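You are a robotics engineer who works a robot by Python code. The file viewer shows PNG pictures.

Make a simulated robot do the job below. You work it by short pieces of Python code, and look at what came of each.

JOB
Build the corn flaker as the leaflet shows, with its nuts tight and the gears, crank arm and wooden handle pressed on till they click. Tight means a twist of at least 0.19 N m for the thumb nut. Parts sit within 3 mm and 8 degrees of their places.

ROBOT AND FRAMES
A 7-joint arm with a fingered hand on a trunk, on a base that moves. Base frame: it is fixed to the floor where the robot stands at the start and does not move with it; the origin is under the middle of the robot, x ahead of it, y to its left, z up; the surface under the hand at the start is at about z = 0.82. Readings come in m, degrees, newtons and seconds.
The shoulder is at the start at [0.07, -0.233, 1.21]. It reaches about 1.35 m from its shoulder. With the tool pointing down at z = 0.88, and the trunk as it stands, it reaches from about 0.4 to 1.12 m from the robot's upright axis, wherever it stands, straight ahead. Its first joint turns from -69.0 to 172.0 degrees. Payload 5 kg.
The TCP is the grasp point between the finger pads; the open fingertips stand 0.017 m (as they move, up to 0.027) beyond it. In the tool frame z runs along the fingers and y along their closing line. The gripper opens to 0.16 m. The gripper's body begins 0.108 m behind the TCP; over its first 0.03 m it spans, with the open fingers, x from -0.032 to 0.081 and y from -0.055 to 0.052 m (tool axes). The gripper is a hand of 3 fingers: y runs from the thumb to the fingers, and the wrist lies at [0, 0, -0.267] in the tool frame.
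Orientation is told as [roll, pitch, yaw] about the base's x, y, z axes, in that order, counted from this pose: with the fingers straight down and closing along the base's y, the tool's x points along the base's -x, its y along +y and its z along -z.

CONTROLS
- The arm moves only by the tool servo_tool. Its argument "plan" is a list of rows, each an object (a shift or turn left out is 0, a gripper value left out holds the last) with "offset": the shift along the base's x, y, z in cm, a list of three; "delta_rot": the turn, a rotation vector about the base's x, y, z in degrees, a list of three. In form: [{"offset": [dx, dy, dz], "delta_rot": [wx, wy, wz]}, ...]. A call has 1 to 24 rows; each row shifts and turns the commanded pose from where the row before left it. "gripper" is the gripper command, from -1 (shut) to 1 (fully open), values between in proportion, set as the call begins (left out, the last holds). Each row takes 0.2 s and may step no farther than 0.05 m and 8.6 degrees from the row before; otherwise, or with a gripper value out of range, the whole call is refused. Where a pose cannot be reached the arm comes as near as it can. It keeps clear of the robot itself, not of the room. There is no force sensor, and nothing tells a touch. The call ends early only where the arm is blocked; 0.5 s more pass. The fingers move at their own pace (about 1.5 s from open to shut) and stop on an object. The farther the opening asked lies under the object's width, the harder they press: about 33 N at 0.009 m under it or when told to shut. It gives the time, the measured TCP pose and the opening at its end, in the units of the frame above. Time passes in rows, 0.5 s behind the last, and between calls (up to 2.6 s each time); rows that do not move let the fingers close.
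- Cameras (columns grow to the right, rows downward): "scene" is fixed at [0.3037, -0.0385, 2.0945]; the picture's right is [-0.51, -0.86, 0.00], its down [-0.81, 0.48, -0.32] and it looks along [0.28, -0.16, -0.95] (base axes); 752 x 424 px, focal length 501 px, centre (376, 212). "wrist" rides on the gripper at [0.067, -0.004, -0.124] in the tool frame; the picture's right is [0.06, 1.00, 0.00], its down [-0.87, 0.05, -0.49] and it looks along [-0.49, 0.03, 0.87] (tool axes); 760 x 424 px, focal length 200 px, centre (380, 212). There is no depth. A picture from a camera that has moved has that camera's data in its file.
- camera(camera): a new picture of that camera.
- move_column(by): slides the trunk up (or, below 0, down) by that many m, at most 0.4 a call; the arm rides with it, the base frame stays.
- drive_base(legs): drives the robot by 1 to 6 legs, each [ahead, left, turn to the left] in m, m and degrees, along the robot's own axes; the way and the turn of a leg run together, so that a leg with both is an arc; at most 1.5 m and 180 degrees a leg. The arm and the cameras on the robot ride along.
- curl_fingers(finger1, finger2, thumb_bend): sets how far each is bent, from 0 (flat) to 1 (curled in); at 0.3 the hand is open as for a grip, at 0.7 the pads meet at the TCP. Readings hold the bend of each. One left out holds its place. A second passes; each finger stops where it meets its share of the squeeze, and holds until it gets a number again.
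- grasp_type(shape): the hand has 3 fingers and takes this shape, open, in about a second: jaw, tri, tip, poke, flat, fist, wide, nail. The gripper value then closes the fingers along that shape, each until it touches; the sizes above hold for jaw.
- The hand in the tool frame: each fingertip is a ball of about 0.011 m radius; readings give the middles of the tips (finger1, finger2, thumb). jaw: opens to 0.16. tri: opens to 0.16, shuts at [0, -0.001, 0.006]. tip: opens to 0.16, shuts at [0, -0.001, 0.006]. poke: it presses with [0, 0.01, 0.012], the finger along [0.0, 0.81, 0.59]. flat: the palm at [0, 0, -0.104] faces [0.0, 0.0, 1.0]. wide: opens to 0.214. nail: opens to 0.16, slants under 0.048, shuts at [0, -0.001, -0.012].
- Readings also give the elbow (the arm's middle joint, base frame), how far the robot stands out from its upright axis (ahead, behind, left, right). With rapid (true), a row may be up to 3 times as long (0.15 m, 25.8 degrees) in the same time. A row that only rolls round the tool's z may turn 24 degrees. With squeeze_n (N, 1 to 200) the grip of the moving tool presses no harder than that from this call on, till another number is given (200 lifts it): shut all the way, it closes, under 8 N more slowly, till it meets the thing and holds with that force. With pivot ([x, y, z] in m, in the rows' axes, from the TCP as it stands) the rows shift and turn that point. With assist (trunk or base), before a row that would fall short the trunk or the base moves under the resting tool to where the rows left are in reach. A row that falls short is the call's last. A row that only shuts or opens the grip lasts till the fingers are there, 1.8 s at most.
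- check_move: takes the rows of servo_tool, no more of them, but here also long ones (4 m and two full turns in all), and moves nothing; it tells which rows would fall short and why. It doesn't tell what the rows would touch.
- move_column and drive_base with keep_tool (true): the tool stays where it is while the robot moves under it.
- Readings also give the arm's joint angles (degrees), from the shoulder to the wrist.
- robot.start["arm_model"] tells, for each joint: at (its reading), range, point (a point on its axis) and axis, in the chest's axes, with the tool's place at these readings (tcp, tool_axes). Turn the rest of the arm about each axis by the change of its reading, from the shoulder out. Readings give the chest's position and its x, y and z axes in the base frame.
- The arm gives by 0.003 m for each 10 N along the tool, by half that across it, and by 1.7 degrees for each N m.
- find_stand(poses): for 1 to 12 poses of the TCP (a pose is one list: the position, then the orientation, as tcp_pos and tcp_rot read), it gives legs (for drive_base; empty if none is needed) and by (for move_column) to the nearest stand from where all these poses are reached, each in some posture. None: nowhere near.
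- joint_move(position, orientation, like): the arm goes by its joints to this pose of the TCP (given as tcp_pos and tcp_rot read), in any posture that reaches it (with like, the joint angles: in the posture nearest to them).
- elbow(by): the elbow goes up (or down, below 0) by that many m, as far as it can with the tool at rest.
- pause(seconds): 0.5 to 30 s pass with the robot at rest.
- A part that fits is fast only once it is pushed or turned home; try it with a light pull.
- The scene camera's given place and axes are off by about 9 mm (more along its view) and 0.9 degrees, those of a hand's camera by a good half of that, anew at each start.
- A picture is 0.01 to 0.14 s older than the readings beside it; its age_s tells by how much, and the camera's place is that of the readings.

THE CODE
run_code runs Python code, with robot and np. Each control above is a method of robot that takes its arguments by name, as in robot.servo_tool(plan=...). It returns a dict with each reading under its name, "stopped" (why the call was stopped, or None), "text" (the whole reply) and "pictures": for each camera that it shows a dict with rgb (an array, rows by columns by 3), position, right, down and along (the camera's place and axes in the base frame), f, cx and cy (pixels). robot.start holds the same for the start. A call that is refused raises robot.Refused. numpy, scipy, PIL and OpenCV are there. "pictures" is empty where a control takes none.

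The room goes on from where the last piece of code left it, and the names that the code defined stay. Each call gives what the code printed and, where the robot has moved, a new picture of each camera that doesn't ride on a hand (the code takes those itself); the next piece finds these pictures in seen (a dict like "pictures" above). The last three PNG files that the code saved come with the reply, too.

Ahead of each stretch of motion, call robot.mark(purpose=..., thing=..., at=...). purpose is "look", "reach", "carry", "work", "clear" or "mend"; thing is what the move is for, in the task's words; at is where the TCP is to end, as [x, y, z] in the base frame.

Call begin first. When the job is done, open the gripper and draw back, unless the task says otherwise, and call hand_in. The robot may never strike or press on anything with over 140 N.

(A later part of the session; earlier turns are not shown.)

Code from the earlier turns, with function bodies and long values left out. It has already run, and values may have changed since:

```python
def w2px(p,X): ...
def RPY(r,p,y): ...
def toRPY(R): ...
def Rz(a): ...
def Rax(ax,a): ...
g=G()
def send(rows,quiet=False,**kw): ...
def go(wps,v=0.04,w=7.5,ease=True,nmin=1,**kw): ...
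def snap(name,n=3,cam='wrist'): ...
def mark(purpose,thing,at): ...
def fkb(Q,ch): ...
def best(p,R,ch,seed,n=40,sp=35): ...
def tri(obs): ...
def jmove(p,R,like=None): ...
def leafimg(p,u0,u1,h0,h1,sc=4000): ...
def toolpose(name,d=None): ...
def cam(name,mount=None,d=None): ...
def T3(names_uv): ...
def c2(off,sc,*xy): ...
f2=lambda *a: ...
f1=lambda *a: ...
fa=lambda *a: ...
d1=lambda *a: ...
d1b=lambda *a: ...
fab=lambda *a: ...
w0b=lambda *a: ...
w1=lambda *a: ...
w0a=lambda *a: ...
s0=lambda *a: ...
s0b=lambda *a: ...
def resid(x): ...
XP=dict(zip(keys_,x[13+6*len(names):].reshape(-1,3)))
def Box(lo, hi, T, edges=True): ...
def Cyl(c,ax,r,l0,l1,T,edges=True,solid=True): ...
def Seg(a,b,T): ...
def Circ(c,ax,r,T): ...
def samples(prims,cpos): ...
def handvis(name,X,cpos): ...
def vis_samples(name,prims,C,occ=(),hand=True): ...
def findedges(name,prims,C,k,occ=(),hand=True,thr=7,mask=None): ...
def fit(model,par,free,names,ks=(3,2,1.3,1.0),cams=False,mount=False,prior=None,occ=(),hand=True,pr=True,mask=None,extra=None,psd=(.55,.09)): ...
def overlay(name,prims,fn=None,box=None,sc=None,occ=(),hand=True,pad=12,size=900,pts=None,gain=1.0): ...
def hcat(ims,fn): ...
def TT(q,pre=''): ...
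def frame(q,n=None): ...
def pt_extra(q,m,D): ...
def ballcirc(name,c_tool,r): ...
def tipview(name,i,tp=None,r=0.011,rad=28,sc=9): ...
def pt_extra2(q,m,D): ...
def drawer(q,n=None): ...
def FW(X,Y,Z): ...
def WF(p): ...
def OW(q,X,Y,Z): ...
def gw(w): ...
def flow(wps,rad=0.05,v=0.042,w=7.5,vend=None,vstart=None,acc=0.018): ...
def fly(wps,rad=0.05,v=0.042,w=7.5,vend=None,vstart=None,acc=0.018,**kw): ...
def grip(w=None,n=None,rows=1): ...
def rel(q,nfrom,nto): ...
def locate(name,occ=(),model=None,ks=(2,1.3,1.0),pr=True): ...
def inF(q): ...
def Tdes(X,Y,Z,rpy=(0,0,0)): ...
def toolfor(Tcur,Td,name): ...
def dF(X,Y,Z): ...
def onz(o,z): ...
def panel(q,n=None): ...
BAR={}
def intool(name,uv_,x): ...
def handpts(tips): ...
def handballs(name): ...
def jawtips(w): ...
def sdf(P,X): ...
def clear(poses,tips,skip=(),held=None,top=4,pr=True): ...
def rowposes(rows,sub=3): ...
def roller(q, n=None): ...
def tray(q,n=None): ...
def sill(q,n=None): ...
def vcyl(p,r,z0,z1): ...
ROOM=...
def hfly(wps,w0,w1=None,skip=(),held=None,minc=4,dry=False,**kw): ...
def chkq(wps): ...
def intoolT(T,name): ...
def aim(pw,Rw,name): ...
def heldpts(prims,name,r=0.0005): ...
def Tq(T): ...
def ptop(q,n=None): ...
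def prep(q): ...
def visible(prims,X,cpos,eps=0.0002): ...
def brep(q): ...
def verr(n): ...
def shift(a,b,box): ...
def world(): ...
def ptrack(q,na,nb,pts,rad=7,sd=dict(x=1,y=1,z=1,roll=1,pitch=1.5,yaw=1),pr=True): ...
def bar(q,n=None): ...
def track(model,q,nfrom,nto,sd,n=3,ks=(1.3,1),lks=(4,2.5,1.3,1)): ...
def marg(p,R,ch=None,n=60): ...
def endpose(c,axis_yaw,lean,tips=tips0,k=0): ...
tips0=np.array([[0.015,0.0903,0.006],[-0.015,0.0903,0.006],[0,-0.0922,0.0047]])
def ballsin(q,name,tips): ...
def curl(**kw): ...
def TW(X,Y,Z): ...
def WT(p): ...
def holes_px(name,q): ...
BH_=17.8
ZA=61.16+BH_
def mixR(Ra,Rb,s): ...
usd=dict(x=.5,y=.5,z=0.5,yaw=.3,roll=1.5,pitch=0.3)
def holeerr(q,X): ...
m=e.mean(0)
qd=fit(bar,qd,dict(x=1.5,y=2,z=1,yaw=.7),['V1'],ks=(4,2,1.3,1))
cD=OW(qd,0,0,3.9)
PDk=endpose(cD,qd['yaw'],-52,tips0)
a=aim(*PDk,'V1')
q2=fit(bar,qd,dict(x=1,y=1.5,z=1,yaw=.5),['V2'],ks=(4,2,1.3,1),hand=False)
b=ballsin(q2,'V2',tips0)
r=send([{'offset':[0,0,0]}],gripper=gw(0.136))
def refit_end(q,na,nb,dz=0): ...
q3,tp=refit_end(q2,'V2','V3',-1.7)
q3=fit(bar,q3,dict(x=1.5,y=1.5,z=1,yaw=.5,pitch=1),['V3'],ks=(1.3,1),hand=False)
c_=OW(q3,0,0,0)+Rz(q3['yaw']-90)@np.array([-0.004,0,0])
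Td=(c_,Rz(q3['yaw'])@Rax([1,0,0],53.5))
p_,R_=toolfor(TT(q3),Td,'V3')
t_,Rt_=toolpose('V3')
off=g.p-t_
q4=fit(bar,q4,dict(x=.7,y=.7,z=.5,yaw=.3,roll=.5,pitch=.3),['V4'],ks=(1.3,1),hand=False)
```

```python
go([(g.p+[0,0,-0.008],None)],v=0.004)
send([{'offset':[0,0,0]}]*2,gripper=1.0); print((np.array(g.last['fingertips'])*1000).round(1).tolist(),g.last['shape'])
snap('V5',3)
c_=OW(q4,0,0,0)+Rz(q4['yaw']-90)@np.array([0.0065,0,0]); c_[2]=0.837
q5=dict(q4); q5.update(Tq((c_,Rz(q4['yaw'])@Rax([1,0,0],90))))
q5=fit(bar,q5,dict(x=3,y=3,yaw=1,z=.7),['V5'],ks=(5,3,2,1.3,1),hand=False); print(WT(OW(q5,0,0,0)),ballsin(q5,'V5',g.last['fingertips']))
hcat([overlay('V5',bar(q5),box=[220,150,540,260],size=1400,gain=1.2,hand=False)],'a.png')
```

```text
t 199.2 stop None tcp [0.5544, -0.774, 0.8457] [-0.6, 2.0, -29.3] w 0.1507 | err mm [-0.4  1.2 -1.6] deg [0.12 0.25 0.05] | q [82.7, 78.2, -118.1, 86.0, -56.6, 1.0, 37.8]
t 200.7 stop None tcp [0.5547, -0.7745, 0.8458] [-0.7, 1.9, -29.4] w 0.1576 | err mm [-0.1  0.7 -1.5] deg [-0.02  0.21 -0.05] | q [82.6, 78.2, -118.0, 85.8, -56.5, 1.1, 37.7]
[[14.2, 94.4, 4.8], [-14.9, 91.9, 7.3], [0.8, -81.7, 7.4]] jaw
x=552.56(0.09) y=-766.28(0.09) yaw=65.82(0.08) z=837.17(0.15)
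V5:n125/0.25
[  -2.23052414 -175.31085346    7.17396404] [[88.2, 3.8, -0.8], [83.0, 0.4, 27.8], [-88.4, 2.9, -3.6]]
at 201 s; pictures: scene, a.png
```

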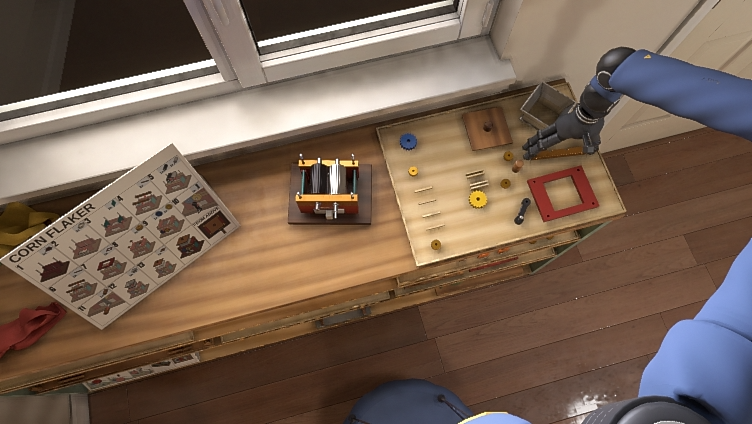

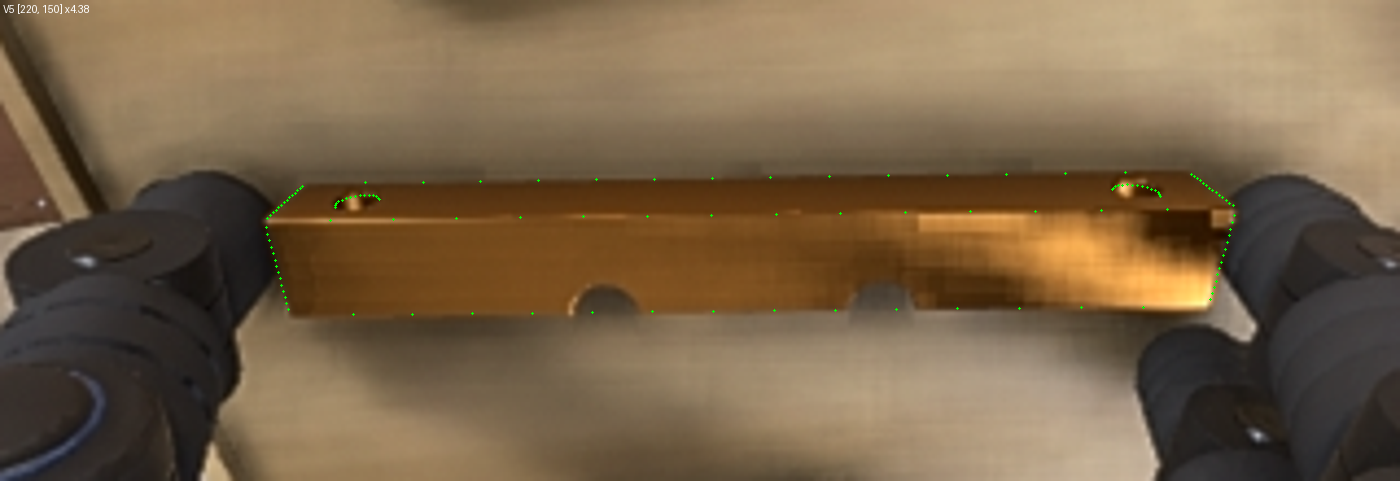

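```python
ROOM['barD']=bar(q5)
cB=OW(q5,0,0,0)+[0,0,0.0047]; PDk=endpose(cB,q5['yaw'],-52,tips0); clear([PDk],tips0,top=5)
hD=(PDk[0]-PDk[1][:,2]*0.018+[0,0,0.010],PDk[1])
mark('reach','upper bearing bar',PDk[0])
go([(g.p+[0,0,0.026],None)],v=0.013,quiet=True)
hfly([hD],tips0,gripper=1.0,w=8); print((np.array(g.last['fingertips'])*1000).round(1).tolist())
snap('V6',3); q6=fit(bar,q5,dict(x=1,y=2,z=1,yaw=.5),['V6'],ks=(4,2,1.3,1),hand=False)
cB=OW(q6,0,0,0)+[0,0,0.005]; PDk=endpose(cB,q5['yaw'],-52,tips0); a=aim(*PDk,'V6')
go([(a[0]-a[1][:,2]*0.008+[0,0,0.005],a[1]),a],v=[0.009,0.005])
snap('V7',3); q7=fit(bar,q6,dict(x=1,y=1.5,z=1,yaw=.5),['V7'],ks=(4,2,1.3,1),hand=False); b=ballsin(q7,'V7',tips0); print(b)
hcat([overlay('V7',bar(q7),box=[220,165,540,240],size=1400,gain=1.4,hand=False)],'a.png')
```

```text
clear: [(np.float64(0.9), 'trayfloor', np.int64(0), [15, 90, 6]), (np.float64(1.7), 'barD', np.int64(0), [15, 87, -5]), (np.float64(5.7), 'table', np.int64(0), [15, 90, 6]), (np.float64(9.4), 'rim', np.int64(0), [0, -92, 5]), (np.float64(14.6), 'plate', np.int64(0), [72, -12, -120])]
clear: [(np.float64(11.4), 'barD', np.int64(10), [15, 90, 6]), (np.float64(14.7), 'handle', np.int64(26), [15, 89, 0]), (np.float64(22.0), 'trayfloor', np.int64(26), [15, 90, 6]), (np.float64(24.2), 'rim', np.int64(16), [0, -92, 5])]
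t 203.8 stop None tcp [0.5376, -0.761, 0.8699] [6.0, -51.4, -31.7] w 0.1595 | err mm [-2.5 -0.5 -2.3] deg [-0.03  0.41 -0.23] | q [66.1, 90.4, -129.1, 108.9, 26.3, -35.7, 11.1]
[[14.6, 90.9, 5.7], [-15.1, 89.6, 6.9], [0.3, -91.4, 5.4]]
x=552.08(0.16) y=-766.27(0.14) z=836.46(0.08) yaw=65.82(0.20)
V6:n147/0.23
t 205.1 stop None tcp [0.5537, -0.7653, 0.8506] [6.9, -51.9, -31.9] w 0.1595 | err mm [-0.8  0.3 -2. ] deg [0.17 0.07 0.02] | q [64.7, 87.5, -129.4, 105.5, 28.2, -34.7, 12.7]
x=551.98(0.14) y=-766.49(0.16) z=836.71(0.07) yaw=65.91(0.26)
V7:n135/0.26
[[93.2, 5.6, 0.6], [90.7, 29.2, 19.0], [-89.9, 4.7, 1.3]]
at 205 s; pictures: scene, a.png
```

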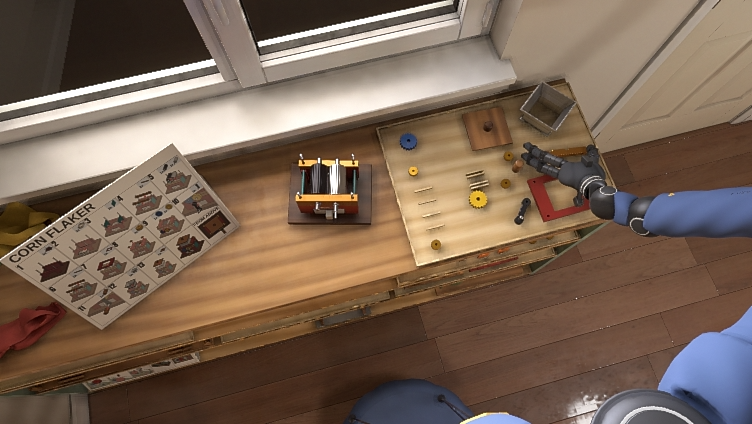

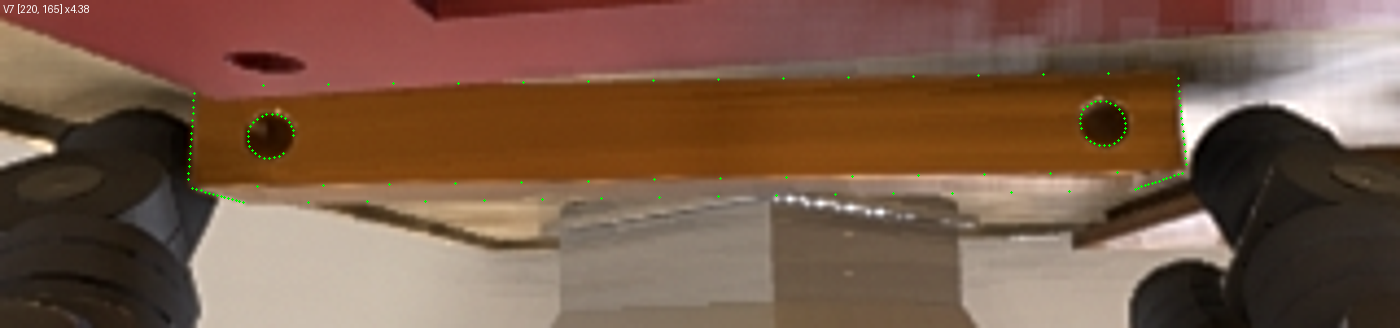

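```python
go([(g.p+[0,0,-0.0006],None)],quiet=True)
r=send([{'offset':[0,0,0]}],gripper=gw(0.136)); print((np.array(r['fingertips'])*1000).round(1).tolist(),r['bend'])
curl(finger2=0.3)
mark('carry','upper bearing bar',FW(50,0,95))
go([(g.p+[0,0,0.022],None)],v=0.007)
q8,tp=refit_end(q7,'V7','V8',0.6)
hcat([overlay('V8',bar(q8),box=[220,160,540,250],size=1400,gain=1.4,hand=False)],'a.png')
del ROOM['barD']; print(q8['roll'])
p_,R_=toolfor(TT(q8),Tdes(50.07+1.2,0.6,129+10+BH_/2,(180,0,-90)),'V8'); print(toRPY(R_))
Rm1=RPY(0,-25,5); Rm2=RPY(0,5,70); Rm3=RPY(0,28,125)
wps=[(g.p+[0.0,0.03,0.10],Rm1),(np.array([0.63,-0.48,1.03]),Rm2),(p_+dF(-30,-90,45),Rm3),(p_+dF(0,0,35),R_),(p_,R_)]
hfly(wps,tp,held=heldpts(bar(q8),'V8'),rad=[0.05,0.08,0.05,0.02,0],v=0.034,w=7.5,acc=0.01,dry=True)
pe,Re=toolfor(TT(q8),Tdes(50.07,0,ZA+BH_/2,(180,0,-90)),'V8'); print(chkq(wps+[(pe,Re)]))
for dz in (0,0.003,0.02): clear([(pe+[0,0,dz],Re)],tp,top=5)
```

```text
t 206.7 stop None tcp [0.5541, -0.765, 0.8506] [6.2, -52.1, -31.3] w 0.1439 | err mm [-0.4  0.6 -1.4] deg [-0.3   0.13  0.06] | q [64.7, 87.4, -129.4, 105.5, 28.1, -35.2, 12.3]
[[15.3, 88.5, 5.6], [-14.5, 56.1, 12.9], [0.5, -78.5, 7.8]] [0.31, 0.46, 0.34]
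t 207.7 stop None tcp [0.5539, -0.7648, 0.8502] [6.2, -52.1, -31.3] w 0.1514 | err mm [-0.6  0.8 -1.8] deg [-0.3   0.13  0.06] | q [64.7, 87.3, -129.4, 105.5, 28.2, -35.1, 12.3]
tips [[14.0, 87.9, 5.2], [-15.0, 88.2, 6.8], [0.0, -77.6, 6.9]] [0.32, 0.31, 0.35]
t 209.0 stop None tcp [0.5524, -0.7663, 0.8728] [6.8, -51.8, -31.7] w 0.1513 | err mm [-2.1 -0.7 -1.2] deg [0.17 0.19 0.14] | q [65.6, 89.9, -127.7, 107.6, 25.7, -34.6, 11.8]
[[14.0, 87.9, 5.2], [-15.4, 90.1, 5.3], [0.0, -77.6, 6.9]] [0.32, 0.3, 0.35]
x=554.55(0.19) y=-761.59(0.30) z=858.85(0.08) yaw=66.12(0.47) roll=89.09(0.47) pitch=-0.27(0.11)
V8:n113/0.23
[[83.9, 5.3, -0.7], [83.7, 28.3, 17.8], [-82.2, 4.2, 2.0]]
89.0893298896654
[ -3.36491903  38.42992847 142.9409402 ]
clear: [(np.float64(11.2), 'frame', np.int64(89), [5, 70, 11]), (np.float64(16.6), 'handle', np.int64(4), [14, 88, 5]), (np.float64(24.8), 'trayfloor', np.int64(0), [17, -62, 6]), (np.float64(28.6), 'hopper', np.int64(0), [13, 19, 20])]
not moved; rows 30
every row is in reach
clear: [(np.float64(0.5), 'LB', np.int64(0), [0, -78, 7]), (np.float64(4.5), 'frame', np.int64(0), [14, 87, 0]), (np.float64(7.3), 'pR', np.int64(0), [-15, 90, 5]), (np.float64(18.0), 'RS', np.int64(0), [-15, 80, -30]), (np.float64(21.4), 'pL', np.int64(0), [0, -78, 7])]
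clear: [(np.float64(2.9), 'LB', np.int64(0), [0, -78, 7]), (np.float64(4.5), 'frame', np.int64(0), [14, 87, 0]), (np.float64(9.3), 'pR', np.int64(0), [-15, 90, 5]), (np.float64(19.3), 'RS', np.int64(0), [-15, 80, -30]), (np.float64(24.0), 'pL', np.int64(0), [0, -78, 7])]
clear: [(np.float64(4.3), 'frame', np.int64(0), [14, 87, 0]), (np.float64(12.5), 'LB', np.int64(0), [-15, 90, 5]), (np.float64(23.6), 'pR', np.int64(0), [-15, 90, 5]), (np.float64(27.2), 'RS', np.int64(0), [-15, 87, -6]), (np.float64(35.0), 'RB', np.int64(0), [0, -78, 7])]
at 209 s; pictures: scene, a.png
```

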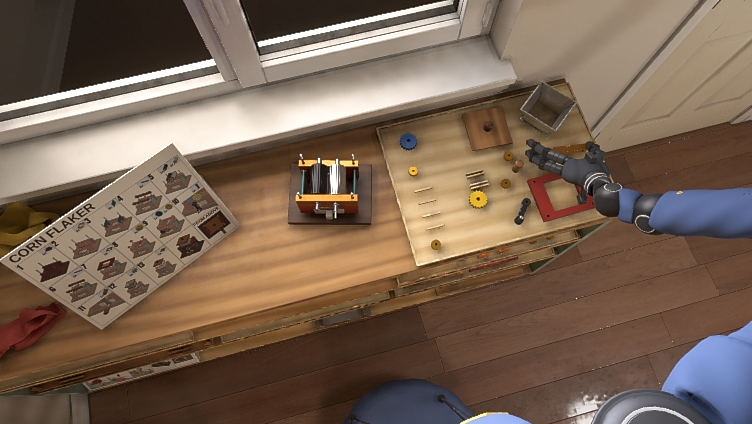

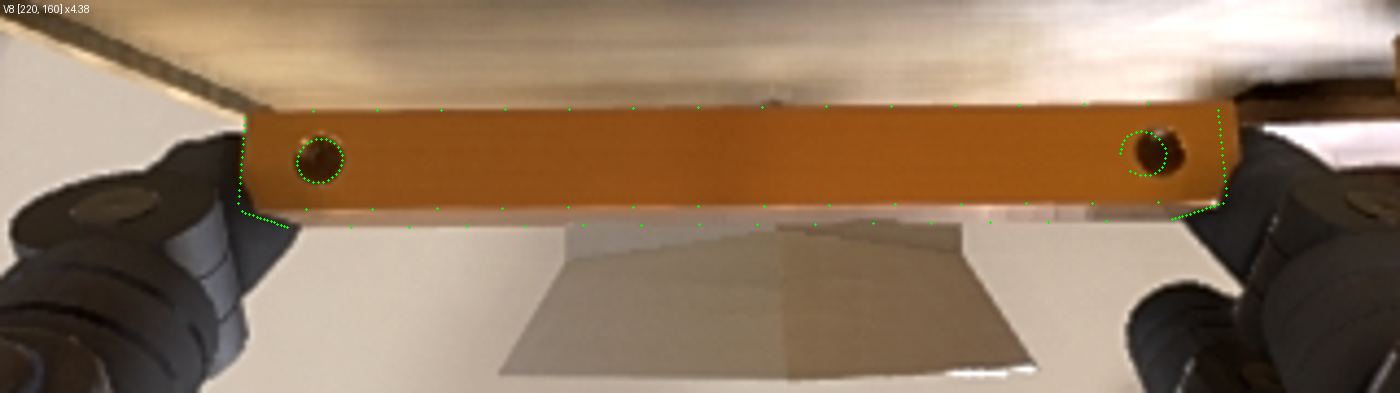

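```python
def anchor(name,obs,s=0.3):
    return lambda q,m,D: np.concatenate([(w2px(cam(name),OW(q,*P))-np.array(uv_))/s for P,uv_ in obs])
an=anchor('V8',[((-64.1,0,-8.2),c2((220,160),4.375,319,159)),((64.1,0,-8.2),c2((220,160),4.375,1160,153))])
q8=fit(bar,q8,dict(x=2,y=2,z=2,yaw=.7,roll=1,pitch=1),['V8'],ks=(4,2,1.3,1),hand=False,extra=an); print(ballsin(q8,'V8',tp))
p_,R_=toolfor(TT(q8),Tdes(50.07+1.2,0.6,129+10+BH_/2,(180,0,-90)),'V8'); print(toRPY(R_))
wps=[(g.p+[0.0,0.03,0.10],Rm1),(np.array([0.63,-0.48,1.03]),Rm2),(p_+dF(-30,-90,45),Rm3),(p_+dF(0,0,35),R_),(p_,R_)]
hfly(wps,tp,held=heldpts(bar(q8),'V8'),rad=[0.05,0.08,0.05,0.02,0],v=0.036,w=8,acc=0.012)
print((np.array(g.last['fingertips'])*1000).round(1).tolist())
q9=track(bar,q8,'V8','V9',usd,ks=(2,1.3,.8)); brep(q9); print(verr('V9'))
hcat([overlay('V9',bar(q9)+world(),box=[220,110,560,330],size=1400,gain=1.1)],'a.png')
```

```text
x=552.71(0.13) y=-759.76(0.21) z=859.33(0.07) yaw=66.65(0.41) roll=89.18(0.40) pitch=-0.40(0.10)
V8:n126/0.24
[[82.9, 4.6, 2.4], [82.7, 27.6, 20.9], [-83.1, 3.9, 3.6]]
[ -4.02963688  38.27592846 142.66193513]
clear: [(np.float64(11.2), 'frame', np.int64(83), [6, 71, 8]), (np.float64(16.4), 'handle', np.int64(4), [14, 88, 5]), (np.float64(25.4), 'trayfloor', np.int64(0), [17, -72, 6]), (np.float64(30.2), 'table', np.int64(0), [17, -72, 6])]
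t 216.2 stop None tcp [0.8088, -0.1827, 0.9865] [-4.1, 38.3, 142.5] w 0.1513 | err mm [-0.5  2.  -2.3] deg [ 0.03 -0.05 -0.12] | q [98.5, 19.3, -130.4, 107.3, -71.2, -37.1, -52.9]
[[14.0, 87.9, 5.2], [-15.4, 90.1, 5.3], [0.0, -77.6, 6.9]]
pose (array([ 51.68,   2.08, 147.22]), array([178.06,   0.26, -90.01])) hole bottoms [array([ 51.39,  66.18, 138.81]), array([ 51.38, -61.93, 138.24])]
(array([-1.15,  0.19, -1.22]), array([ 0.04, -0.05,  0.07]))
at 216 s; pictures: scene, a.png
```

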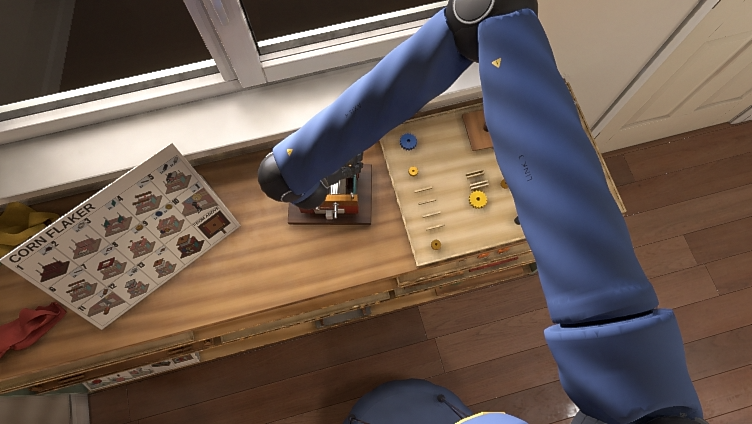

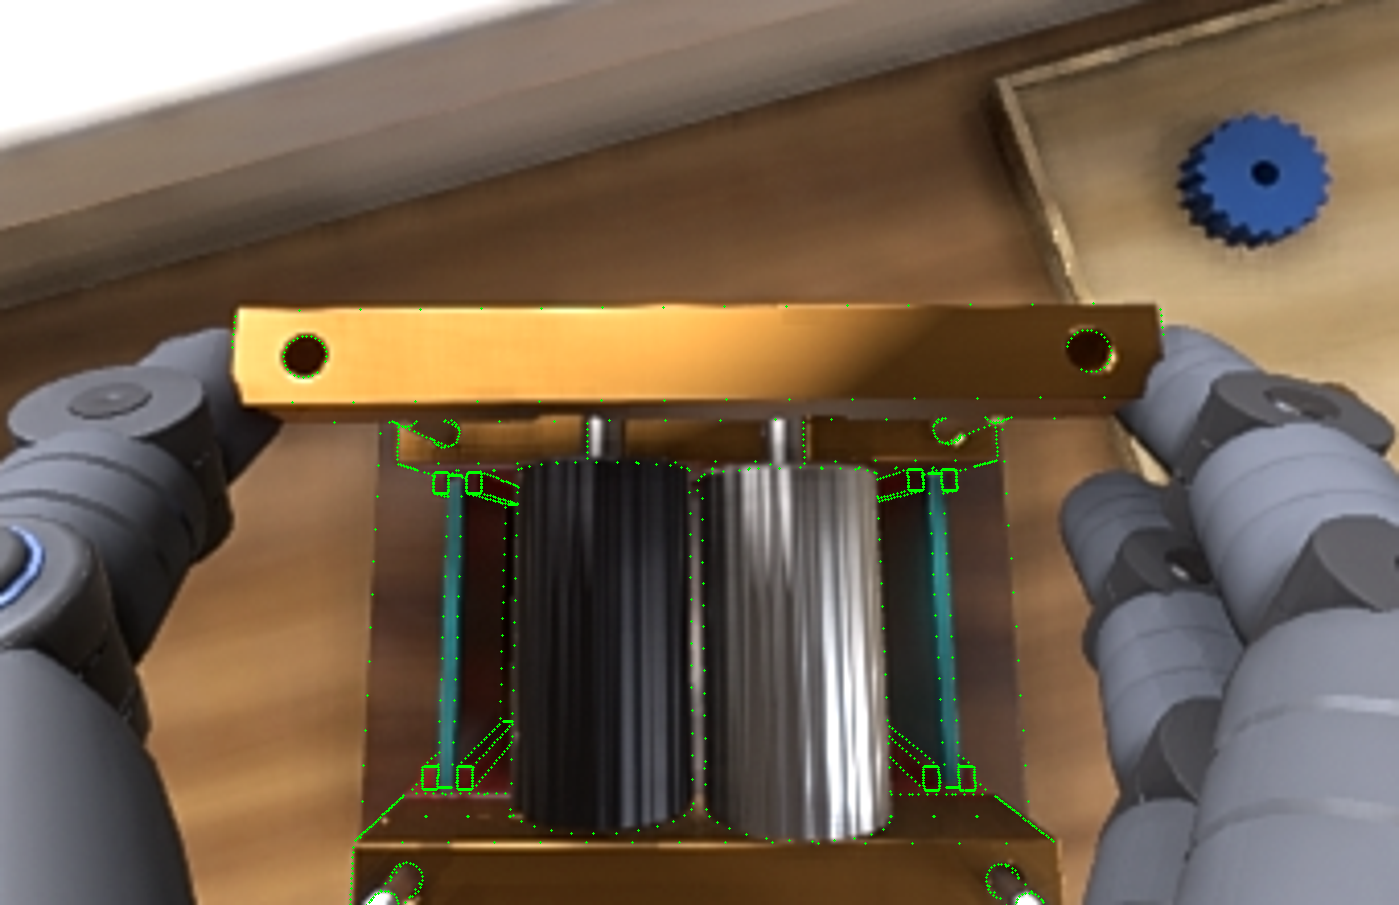

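```python
go([toolfor(TT(q9),Tdes(50.07,0,129+2.8+8.7,(179.3,0,-90)),'V9')],v=0.003)
q10=track(bar,q9,'V9','V10',usd,ks=(1.3,.8)); brep(q10); print(verr('V10'))
e=holeerr(q10,50.07); print(e.round(2)); assert np.abs(e[:,:2]).max()<1.2
m=e.mean(0)
go([(g.p+dF(-0.7*m[0],-0.7*m[1],-1.0),None),(g.p+dF(-0.7*m[0],-0.7*m[1],122-m[2]),None)],v=0.003)
q11=track(bar,q10,'V10','V11',dict(x=.7,y=.7,z=1.5,yaw=.5,roll=3,pitch=1),ks=(2,1.3,.8)); brep(q11); print(verr('V11'),(intoolT(TT(q10),'V10')[0]*1000).round(1),(intoolT(TT(q11),'V11')[0]*1000).round(1))
hcat([overlay('V11',bar(q11)+world(),box=[220,160,560,280],size=1400,gain=1.1)],'a.png')
```

```text
t 217.9 stop None tcp [0.8063, -0.186, 0.9796] [-4.3, 39.6, 142.4] w 0.1513 | err mm [-0.5 -0.3 -2.2] deg [ 0.22 -0.25 -0.09] | q [97.8, 18.9, -131.1, 107.4, -71.6, -38.9, -51.6]
pose (array([ 50.94,  -1.86, 140.02]), array([178.85,   0.43, -90.04])) hole bottoms [array([ 50.81,  62.26, 131.8 ]), array([ 50.72, -65.85, 130.84])]
(array([-0.24, -1.54, -1.43]), array([ 0.32, -0.29,  0.04]))
[[  0.65  -1.75 130.84]
 [  0.74  -1.84 131.8 ]]
Traceback (most recent call last):
  File "code99", line 4, in <module>
    e=holeerr(q10,50.07); print(e.round(2)); assert np.abs(e[:,:2]).max()<1.2
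                                                    ^^^^^^^^^^^^^^^^^^^^^^^^^
AssertionError
at 218 s; pictures: scene
```

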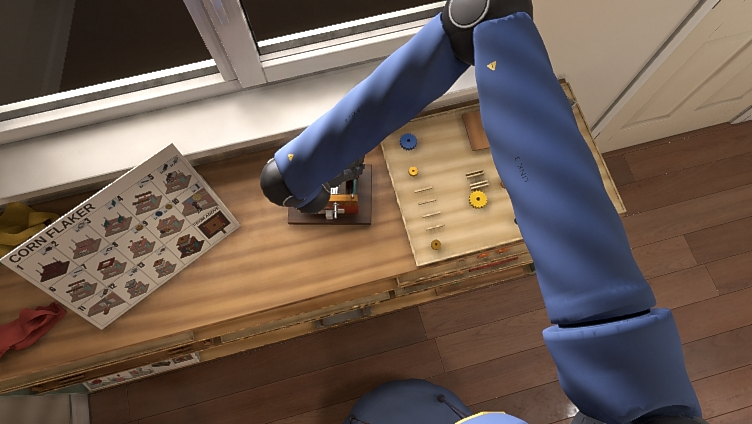

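```python
go([(g.p+dF(-0.5,1.3,0.2),None)])
q10b=track(bar,q10,'V10','V10b',usd,ks=(1.3,.8)); print(verr('V10b'))
e=holeerr(q10b,50.07); print(e.round(2)); assert np.abs(e[:,:2]).max()<1.1
m=e.mean(0)
go([(g.p+dF(-0.5*m[0],-0.5*m[1],-1.0),None),(g.p+dF(-0.5*m[0],-0.5*m[1],122-m[2]),None)],v=0.003)
q11=track(bar,q10b,'V10b','V11',dict(x=.7,y=.7,z=1.5,yaw=.5,roll=3,pitch=1),ks=(2,1.3,.8)); brep(q11); print(verr('V11'),(intoolT(TT(q10),'V10')[0]*1000).round(1),(intoolT(TT(q11),'V11')[0]*1000).round(1))
hcat([overlay('V11',bar(q11)+world(),box=[220,160,560,280],size=1400,gain=1.1)],'a.png')
```

```text
t 218.6 stop None tcp [0.8055, -0.1839, 0.9801] [-4.3, 39.6, 142.4] w 0.1513 | err mm [-1.6  0.4 -1.9] deg [ 0.22 -0.25 -0.09] | q [97.8, 18.9, -131.0, 107.3, -71.7, -38.8, -51.6]
(array([-0.2 , -1.97, -1.59]), array([ 0.35, -0.31, -0.  ]))
[[  0.17  -0.92 130.7 ]
 [  0.28  -1.02 131.88]]
t 219.7 stop None tcp [0.8062, -0.183, 0.9696] [-4.3, 39.6, 142.3] w 0.1513 | err mm [-1.   0.9 -3.1] deg [ 0.22 -0.25 -0.19] | q [97.1, 18.6, -131.2, 106.7, -71.4, -39.3, -51.6]
pose (array([ 49.86,   0.28, 131.21]), array([178.61,   0.77, -89.93])) hole bottoms [array([ 49.57,  64.45, 123.37]), array([ 49.72, -63.65, 121.66])]
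(array([-0.71, -0.98, -1.05]), array([ 0.35, -0.28,  0.04])) [11.4  5.2  7.2] [11.4  5.4  7.3]
at 220 s; pictures: scene, a.png
```

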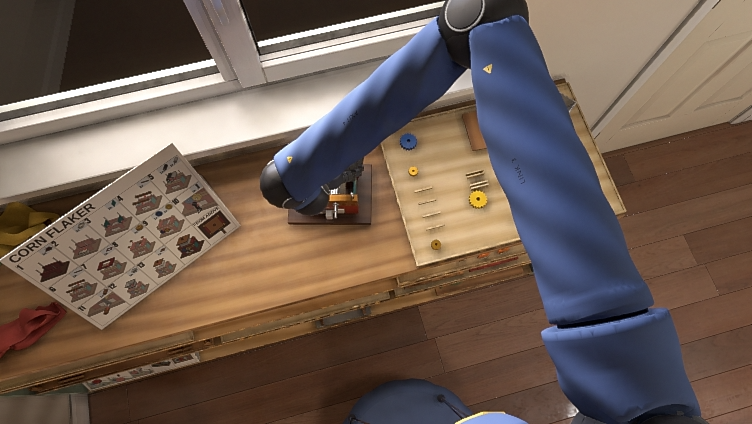

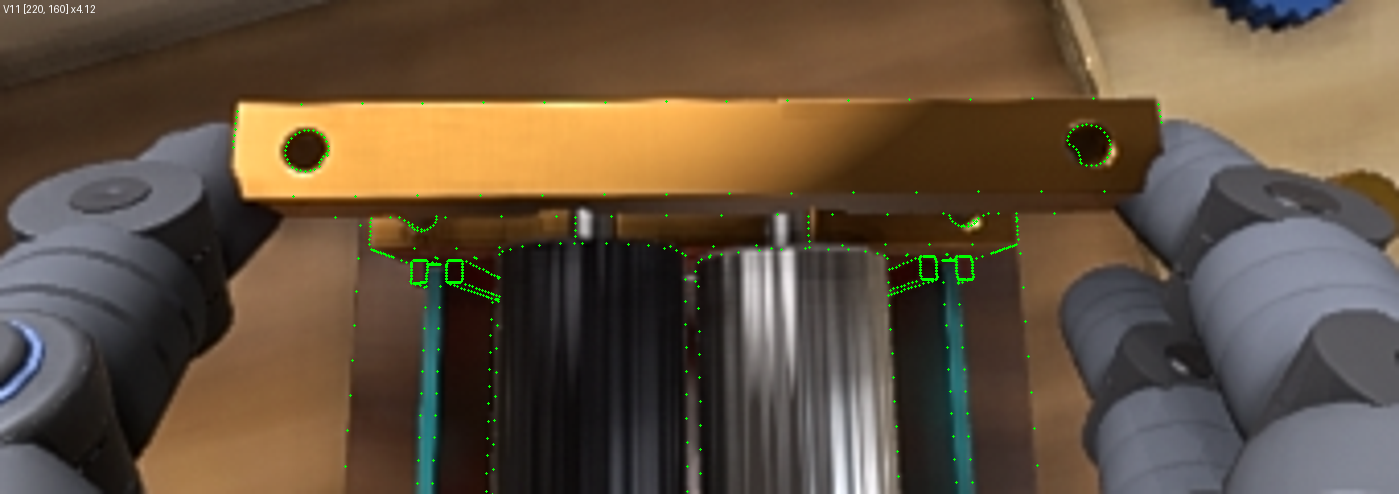

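```python
go([(g.p+dF(0.4,0,-10),None),(g.p+dF(0.5,0,-41),None)],v=[0.007,0.009])
q12=track(bar,q11,'V11','V12',dict(x=.7,y=.7,z=1.5,yaw=.5,roll=3,pitch=1),ks=(2,1.3,.8)); brep(q12); print(verr('V12'),(intoolT(TT(q12),'V12')[0]*1000).round(1))
assert holeerr(q12,50.07)[:,2].mean()<84
mark('clear','upper bearing bar',g.p+[0,0,0.08])
r=send([{'offset':[0,0,0]}]*2,gripper=1.0); print((np.array(r['fingertips'])*1000).round(1).tolist())
UB=dict(q12); UB.update(Tq(Tdes(50.07,0,ZA+8.8,(180,0,-90)))); ROOM['UB']=bar(UB)
snap('V13',3); locate('V13',model=world(),occ=ROOM['UB'],ks=(4,2.5,1.3,1),pr=False)
q13=fit(bar,UB,dict(x=.7,y=.7,z=3,yaw=.5,pitch=1),['V13'],ks=(3,2,1.3,.8),occ=world()); brep(q13); print(ballsin(q13,'V13',r['fingertips']))
hcat([overlay('V13',bar(q13)+world(),box=[220,130,560,300],size=1400,gain=1.1)],'a.png')
```

```text
t 221.2 stop None tcp [0.8066, -0.1835, 0.929] [-4.3, 39.6, 142.4] w 0.1513 | err mm [-1.1  0.6 -2.7] deg [ 0.22 -0.25 -0.09] | q [93.7, 17.9, -132.1, 103.7, -69.0, -41.5, -53.1]
pose (array([5.036e+01, 4.000e-02, 9.009e+01]), array([179.52,   0.71, -89.92])) hole bottoms [array([50.2 , 64.2 , 82.19]), array([ 50.38, -63.91,  80.6 ])]
(array([-0.72, -1.08, -1.43]), array([ 0.42, -0.29,  0.09])) [11.6  5.6  7. ]
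t 222.6 stop None tcp [0.8059, -0.1845, 0.9299] [-4.4, 39.6, 142.4] w 0.16 | err mm [-1.8 -0.4 -1.8] deg [ 0.28 -0.3  -0.03] | q [93.7, 17.9, -132.1, 103.7, -69.0, -41.5, -53.2]
[[15.7, 92.0, 6.2], [-15.4, 90.6, 5.8], [0.1, -91.7, 5.3]]
x=814.15(0.19) y=-196.59(0.24) z=930.60(0.37) yaw=-120.90(0.14) pitch=0.34(0.53)
V13:n90/0.20
pose (array([50.05,  0.3 , 88.81]), array([180.  ,   0.34, -89.76])) hole bottoms [array([49.78, 64.41, 80.49]), array([ 50.31, -63.7 ,  79.73])]
[[87.2, 2.6, 0.3], [83.1, 26.5, 19.8], [-97.1, 2.8, -0.5]]
at 223 s; pictures: scene, a.png
```

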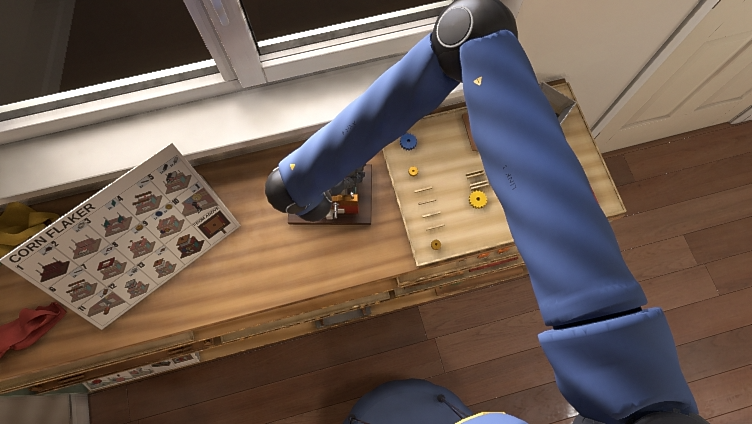

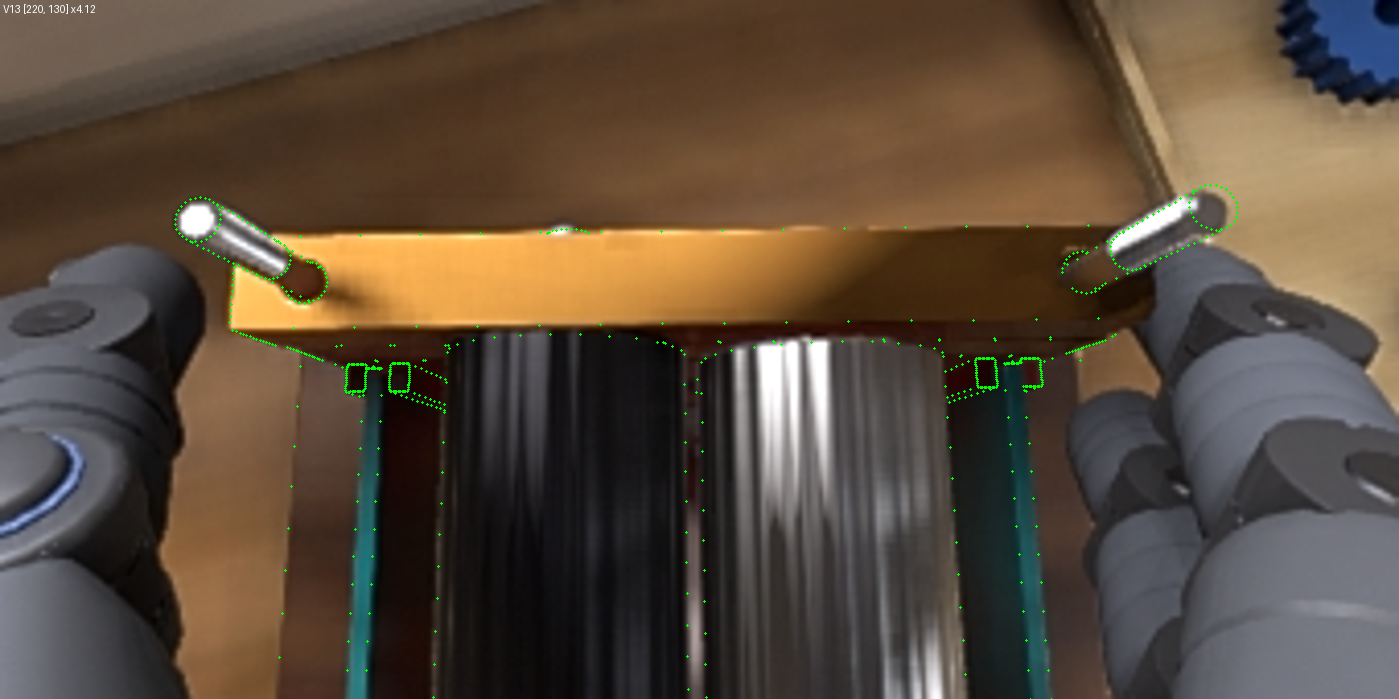

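```python
g.placed=['LB','LF','RS','RB','UF','UB']
def plate(q,n=None):  # origin at the middle of the underside; x across (116), y along
    T=TT(q); a=q['a']/2;b=q['b']/2;wa=q['wa']/2;wb=q['wb']/2;H=q['H']
    P=[Box([-a,-b,0],[a,-wb,H],T,False),Box([-a,wb,0],[a,b,H],T,False),Box([-a,-wb,0],[-wa,wb,H],T,False),Box([wa,-wb,0],[a,wb,H],T,False)]
    for i,sy in ((0,-1),(1,1)): P[i]['holes']=[(s*50.07,sy*(64.1-(b+wb)/2),q['hr']) for s in (-1,1)]
    for aa,bb in ((a,b),(wa,wb)):
        for z in (0,H):
            for s in (-1,1): P+=[Seg([s*aa,-bb,z],[s*aa,bb,z],T),Seg([-aa,s*bb,z],[aa,s*bb,z],T)]
    for sx in (-1,1):
        for sy in (-1,1): P+=[Circ([sx*50.07,sy*64.1,H-0.3],2,q['hr'],T),Circ([sx*50.07,sy*64.1,0.3],2,q['hr'],T)]
    return P
d_=XP['plate1']-XP['plate2']; yw=np.degrees(np.arctan2(d_[1],d_[0]))-90; c_=(XP['plate1']+XP['plate2'])/2-Rz(yw)[:,0]*0.05
PT_=dict(x=c_[0]*1000,y=c_[1]*1000,z=829,yaw=yw,a=115.7,b=151.3,wa=80,wb=80,H=11,hr=3.4)
PT_=fit(plate,PT_,dict(x=2,y=2,z=.5,yaw=1,a=1,b=1,wa=5,wb=5,H=1.5,hr=.3),['V1','V6','D1','W0','W1','P1'],ks=(5,3,2,1.3,1),occ=bar(BAR['D']))
hcat([overlay('V1',plate(PT_),box=[200,0,660,180],size=1300,gain=1.2),overlay('W1',plate(PT_),size=450)],'a.png')
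```

```text
x=453.22(0.07) y=-706.53(0.04) z=828.02(0.06) yaw=-14.87(0.05) a=121.36(0.17) b=156.14(0.12) wa=84.10(0.17) wb=85.00(0.08) H=11.83(0.06) hr=3.43(0.08)
V1:n131/0.18 V6:n98/0.42 D1:n108/0.29 W0:n137/0.23 W1:n309/0.23 P1:n123/0.38
at 223 s; pictures: a.png
```

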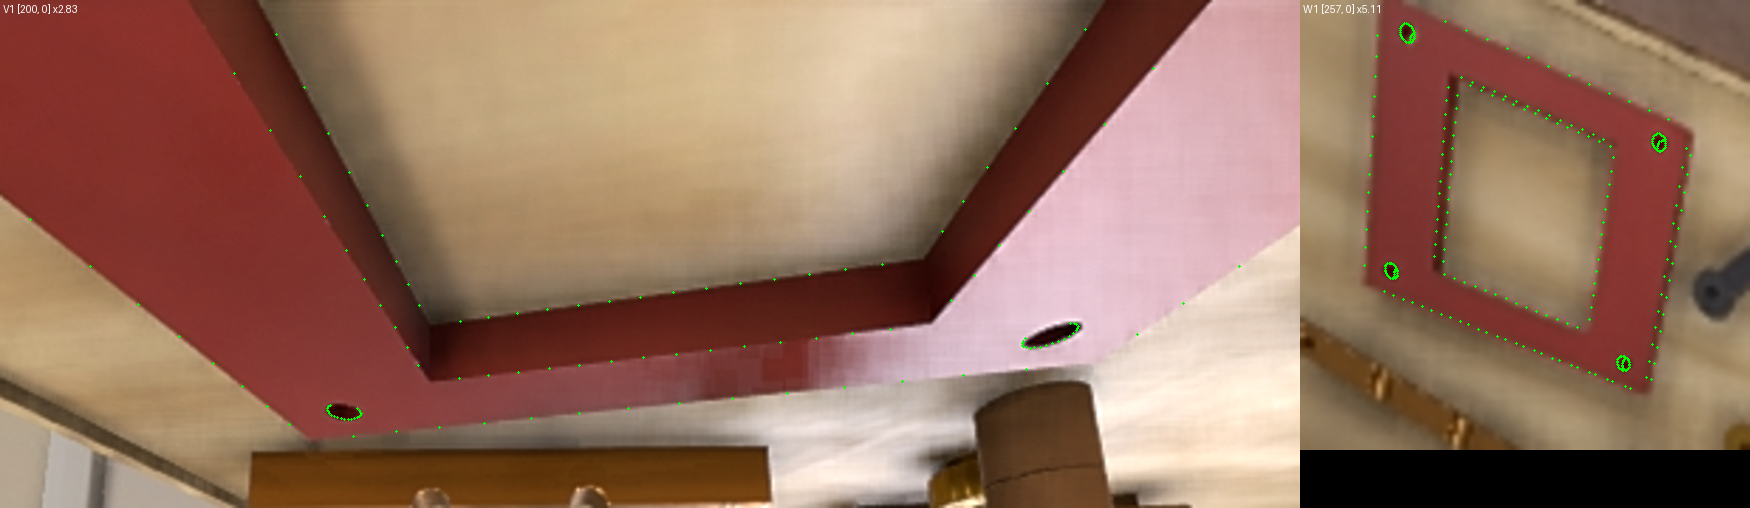

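```python
PT_.update(z=828.5,H=11.4); ROOM['plate']=plate(PT_)
Rp=Rz(PT_['yaw']+90)@RPY(0.5,0,0); pg=OW(PT_,0,0,0); pg[2]=0.8455; pg+=Rp@np.array([0,0.0015,0])
go([(g.p+dF(0,-3.5,3),None)],quiet=True)
mark('reach','top plate',pg)
hfly([(g.p+dF(-5,0,85),None),(np.array([0.62,-0.40,1.02]),RPY(0,12,110)),(pg+[0,0,0.08],Rp),(pg+[0,0,0.035],Rp)],tips0,rad=[0.04,0.1,0.03,0],minc=0.5,skip=['UB','LB'])
snap('T2',3); q=fit(plate,PT_,dict(x=2,y=2,z=1,yaw=1,a=.5,b=.5,wa=.5,wb=.5,hr=.3),['T2'],ks=(3,2,1.3,1))
hcat([overlay('T2',plate(q),box=[200,20,560,300],size=1000,gain=1.1)],'a.png')
```

```text
clear: [(np.float64(8.1), 'frame', np.int64(0), [15, 87, -5]), (np.float64(15.8), 'pR', np.int64(0), [-15, 90, 6]), (np.float64(24.4), 'RS', np.int64(0), [-15, 83, -22]), (np.float64(28.9), 'UF', np.int64(0), [-15, 74, -46])]
t 228.2 stop None tcp [0.451, -0.7056, 0.8781] [0.5, 0.0, 75.0] w 0.1598 | err mm [-0.8  0.5 -2.4] deg [-0.   -0.   -0.13] | q [93.7, 89.6, -127.0, 105.8, -58.2, -8.8, -61.2]
x=452.39(0.05) y=-705.88(0.07) z=829.87(0.16) yaw=-14.90(0.05) a=121.84(0.19) b=155.99(0.20) wa=84.73(0.14) wb=84.95(0.17) hr=3.38(0.06)
T2:n281/0.13
at 228 s; pictures: scene, a.png
```

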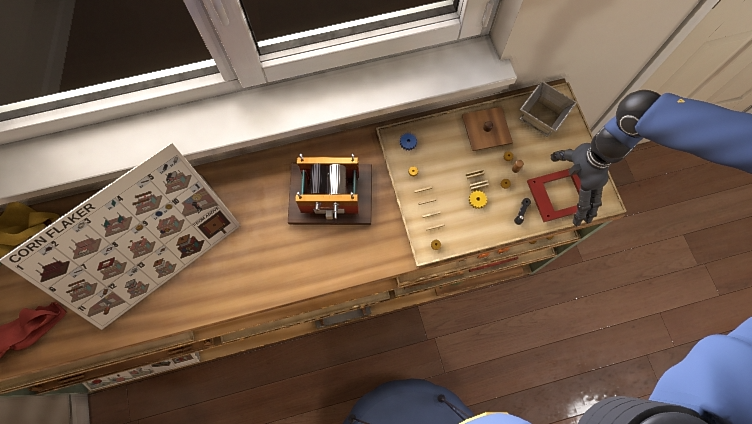

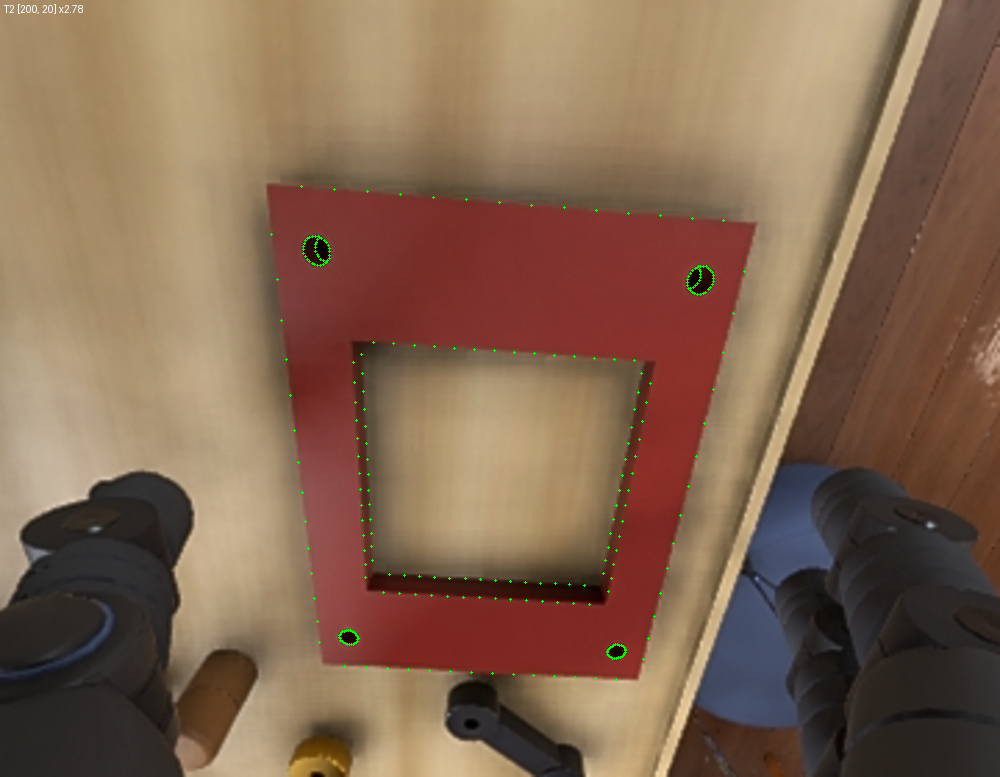

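```python
q.update(z=q['z']+11.4-12.4,H=12.4)
q=fit(plate,q,dict(x=1,y=1,z=.7,yaw=1,H=.7),['T2'],ks=(1.3,1))
pg=OW(q,0,0,q['H'])+[0,0,0.0036]+Rp@np.array([0,0.0015,0]); a=aim(pg,Rp,'T2')
go([(a[0]+[0,0,0.018],a[1]),(a[0]+[0,0,0.008],a[1]),a],v=[0.005,0.007,0.004],gripper=gw(0.130))
snap('T3',2); q3=fit(plate,q,dict(x=1,y=1,z=1.5,yaw=.5),['T3'],ks=(3,2,1.3,1)); b=ballsin(q3,'T3',g.last['fingertips']); print(b,q3['H'])
assert max(x[2] for x in b)<q3['H']+0.3
grip(n=33)
mark('carry','top plate',FW(0,0,112))
go([(g.p+[0,0,0.02],None)],v=0.007)
snap('T4',3); q4=rel(q3,'T3','T4'); q4=fit(plate,q4,dict(x=1.5,y=1.5,z=1.5,yaw=1,roll=1,pitch=1),['T4'],ks=(4,2,1.3,1)); print(ballsin(q4,'T4',g.last['fingertips']))
hcat([overlay('T4',plate(q4),box=[220,60,560,320],size=1000,gain=1.1)],'a.png')
```

```text
x=452.39(0.04) y=-705.87(0.05) z=829.57(0.18) yaw=-14.90(0.05) H=11.75(0.20)
T2:n280/0.12
t 230.2 stop None tcp [0.4516, -0.7051, 0.8443] [0.5, 0.0, 75.0] w 0.1275 | err mm [-0.5 -0.3 -1.8] deg [ 0.05  0.01 -0.18] | q [90.1, 87.0, -128.4, 103.8, -53.0, -8.6, -61.0]
x=453.42(0.04) y=-706.40(0.04) z=829.45(0.07) yaw=-14.98(0.04)
T3:n266/0.17
[[-76.8, -13.9, 9.2], [-76.2, 16.0, 9.9], [74.6, 1.7, 10.2]] 11.753851114148384
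t 230.9 stop None tcp [0.4511, -0.7044, 0.8461] [0.5, 0.0, 75.0] w 0.1197 | err mm [-1.   0.4 -0. ] deg [ 0.05  0.01 -0.18] | q [90.1, 87.1, -128.4, 103.9, -53.0, -8.7, -61.0]
tips [[15.0, 68.9, 6.2], [-15.3, 70.0, 6.1], [0.1, -73.8, 5.0]] [0.41, 0.4, 0.39]
t 232.8 stop None tcp [0.4497, -0.7039, 0.8645] [0.5, 0.0, 75.0] w 0.1104 | err mm [-2.4  0.9 -1.6] deg [ 0.05  0.01 -0.18] | q [91.1, 88.6, -126.5, 105.2, -55.9, -8.9, -61.1]
x=452.60(0.05) y=-705.97(0.04) z=848.06(0.07) yaw=-14.94(0.04) roll=0.15(0.07) pitch=0.36(0.14)
T4:n266/0.19
[[-68.0, -13.4, 10.6], [-68.7, 16.7, 10.3], [68.7, 1.5, 11.7]]
at 233 s; pictures: scene, a.png
```

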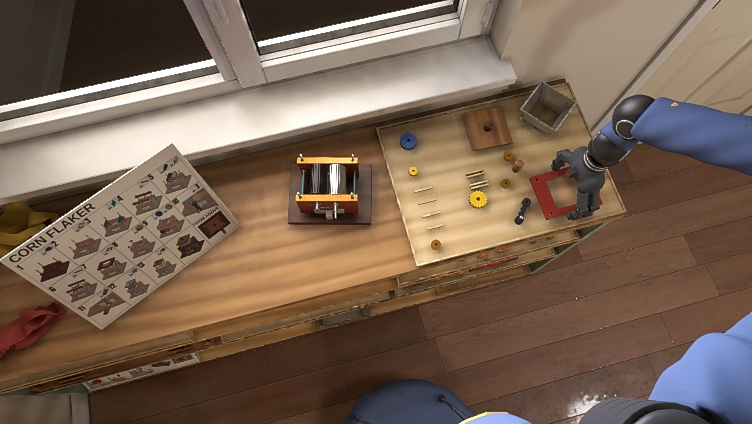

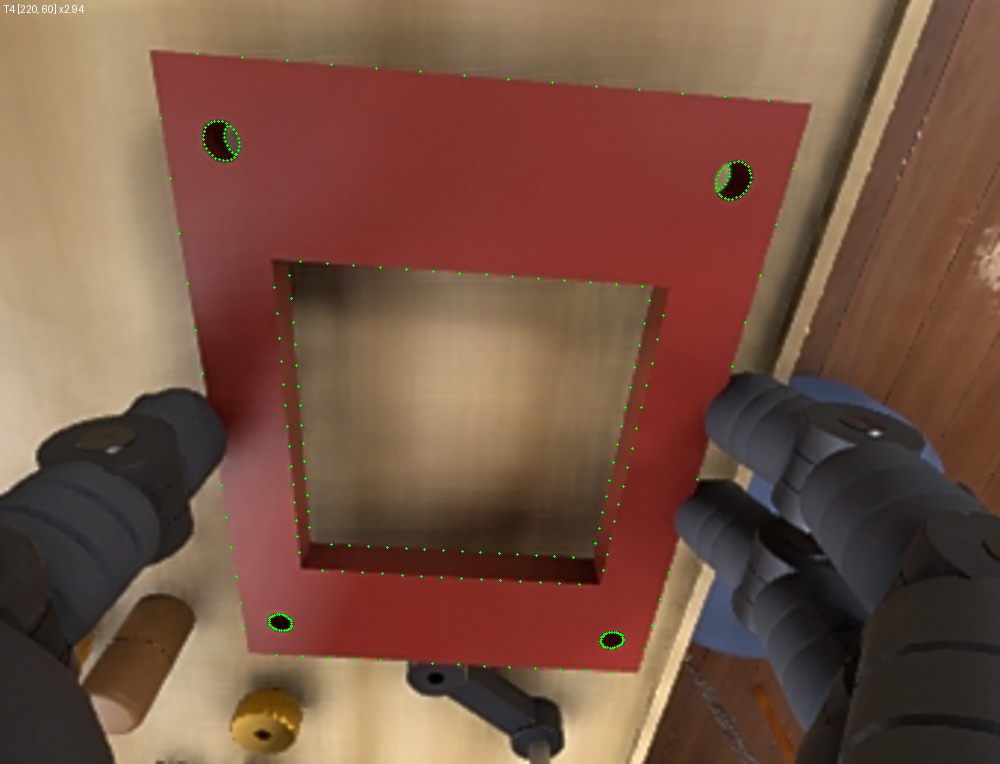

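```python
go([(g.p+[0.004,0.008,0.018],None)],v=0.007)
snap('T5',3); q5=rel(q4,'T4','T5'); q5=fit(plate,q5,dict(x=1,y=1,z=1,yaw=1,roll=1,pitch=1),['T5'],ks=(2,1.3,1)); print(ballsin(q5,'T5',g.last['fingertips']))
print([shift(g.pics['T4']['rgb'],g.pics['T5']['rgb'],b) for b in ([283,96,307,120],[458,108,482,134])])
a4,a5=intoolT(TT(q4),'T4')[0]*1000,intoolT(TT(q5),'T5')[0]*1000; print(a4.round(2),a5.round(2)); assert np.abs(a4-a5).max()<0.35
del ROOM['plate']
p_,R_=toolfor(TT(q5),Tdes(0.9,0.9,129+9),'T5'); print(toRPY(R_))
hfly([(g.p+[0.02,0.06,0.07],None),(p_+dF(-50,-170,28),R_),(p_+dF(0,0,25),R_),(p_,R_)],g.last['fingertips'],held=heldpts(plate(q5)[:0]+[Box([-61,-78,0],[61,78,12],TT(q5))],'T5'),rad=[0.05,0.06,0.02,0],v=0.032,acc=0.008)
plsd=dict(x=.4,y=.4,z=.4,yaw=.2,roll=.2,pitch=.3)
q6=track(plate,q5,'T5','T6',plsd,ks=(1.3,1)); print(inF(q6),verr('T6'),(intoolT(TT(q6),'T6')[0]*1000).round(2))
hcat([overlay('T6',plate(q6)+world(),box=[220,30,560,320],size=1100,gain=1.1)],'a.png')
```

```text
t 233.9 stop None tcp [0.4556, -0.6965, 0.8834] [0.4, 0.0, 75.0] w 0.1104 | err mm [-0.5  0.3 -0.7] deg [ 0.02 -0.09 -0.18] | q [92.0, 89.2, -124.8, 106.8, -58.6, -9.2, -59.9]
x=457.86(0.05) y=-698.30(0.04) z=866.62(0.07) yaw=-14.92(0.04) roll=0.17(0.07) pitch=0.38(0.15)
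T5:n271/0.20
[[-68.0, -13.3, 10.4], [-68.7, 16.8, 10.0], [68.7, 1.6, 11.7]]
[(0.873, array([-0.372,  0.063], dtype=float32)), (0.967, array([0.07 , 0.044], dtype=float32))]
[ 1.26 -2.66 16.83] [ 1.28 -2.63 16.73]
[ 0.10608933  0.21385248 58.96065443]
clear: [(np.float64(11.4), 'frame', np.int64(71), [68, 58, 17]), (np.float64(27.2), 'crank', np.int64(0), [-77, -7, 17]), (np.float64(27.3), 'handle', np.int64(0), [-77, -64, 16]), (np.float64(40.1), 'trayfloor', np.int64(0), [68, -64, 17])]
t 239.2 stop None tcp [0.7694, -0.1682, 0.995] [0.1, 0.2, 59.0] w 0.1099 | err mm [-1.8  0.4 -2.3] deg [ 0.01 -0.01  0.04] | q [93.2, 32.7, -111.8, 98.1, -70.0, -0.4, 5.8]
(array([  0.18,  -1.26, 137.33]), array([0.18, 0.28, 0.17])) (array([-1.38, -2.1 , -0.9 ]), array([ 0.18, -0.02,  0.06])) [ 1.22 -2.85 17.23]
at 239 s; pictures: scene, a.png
```

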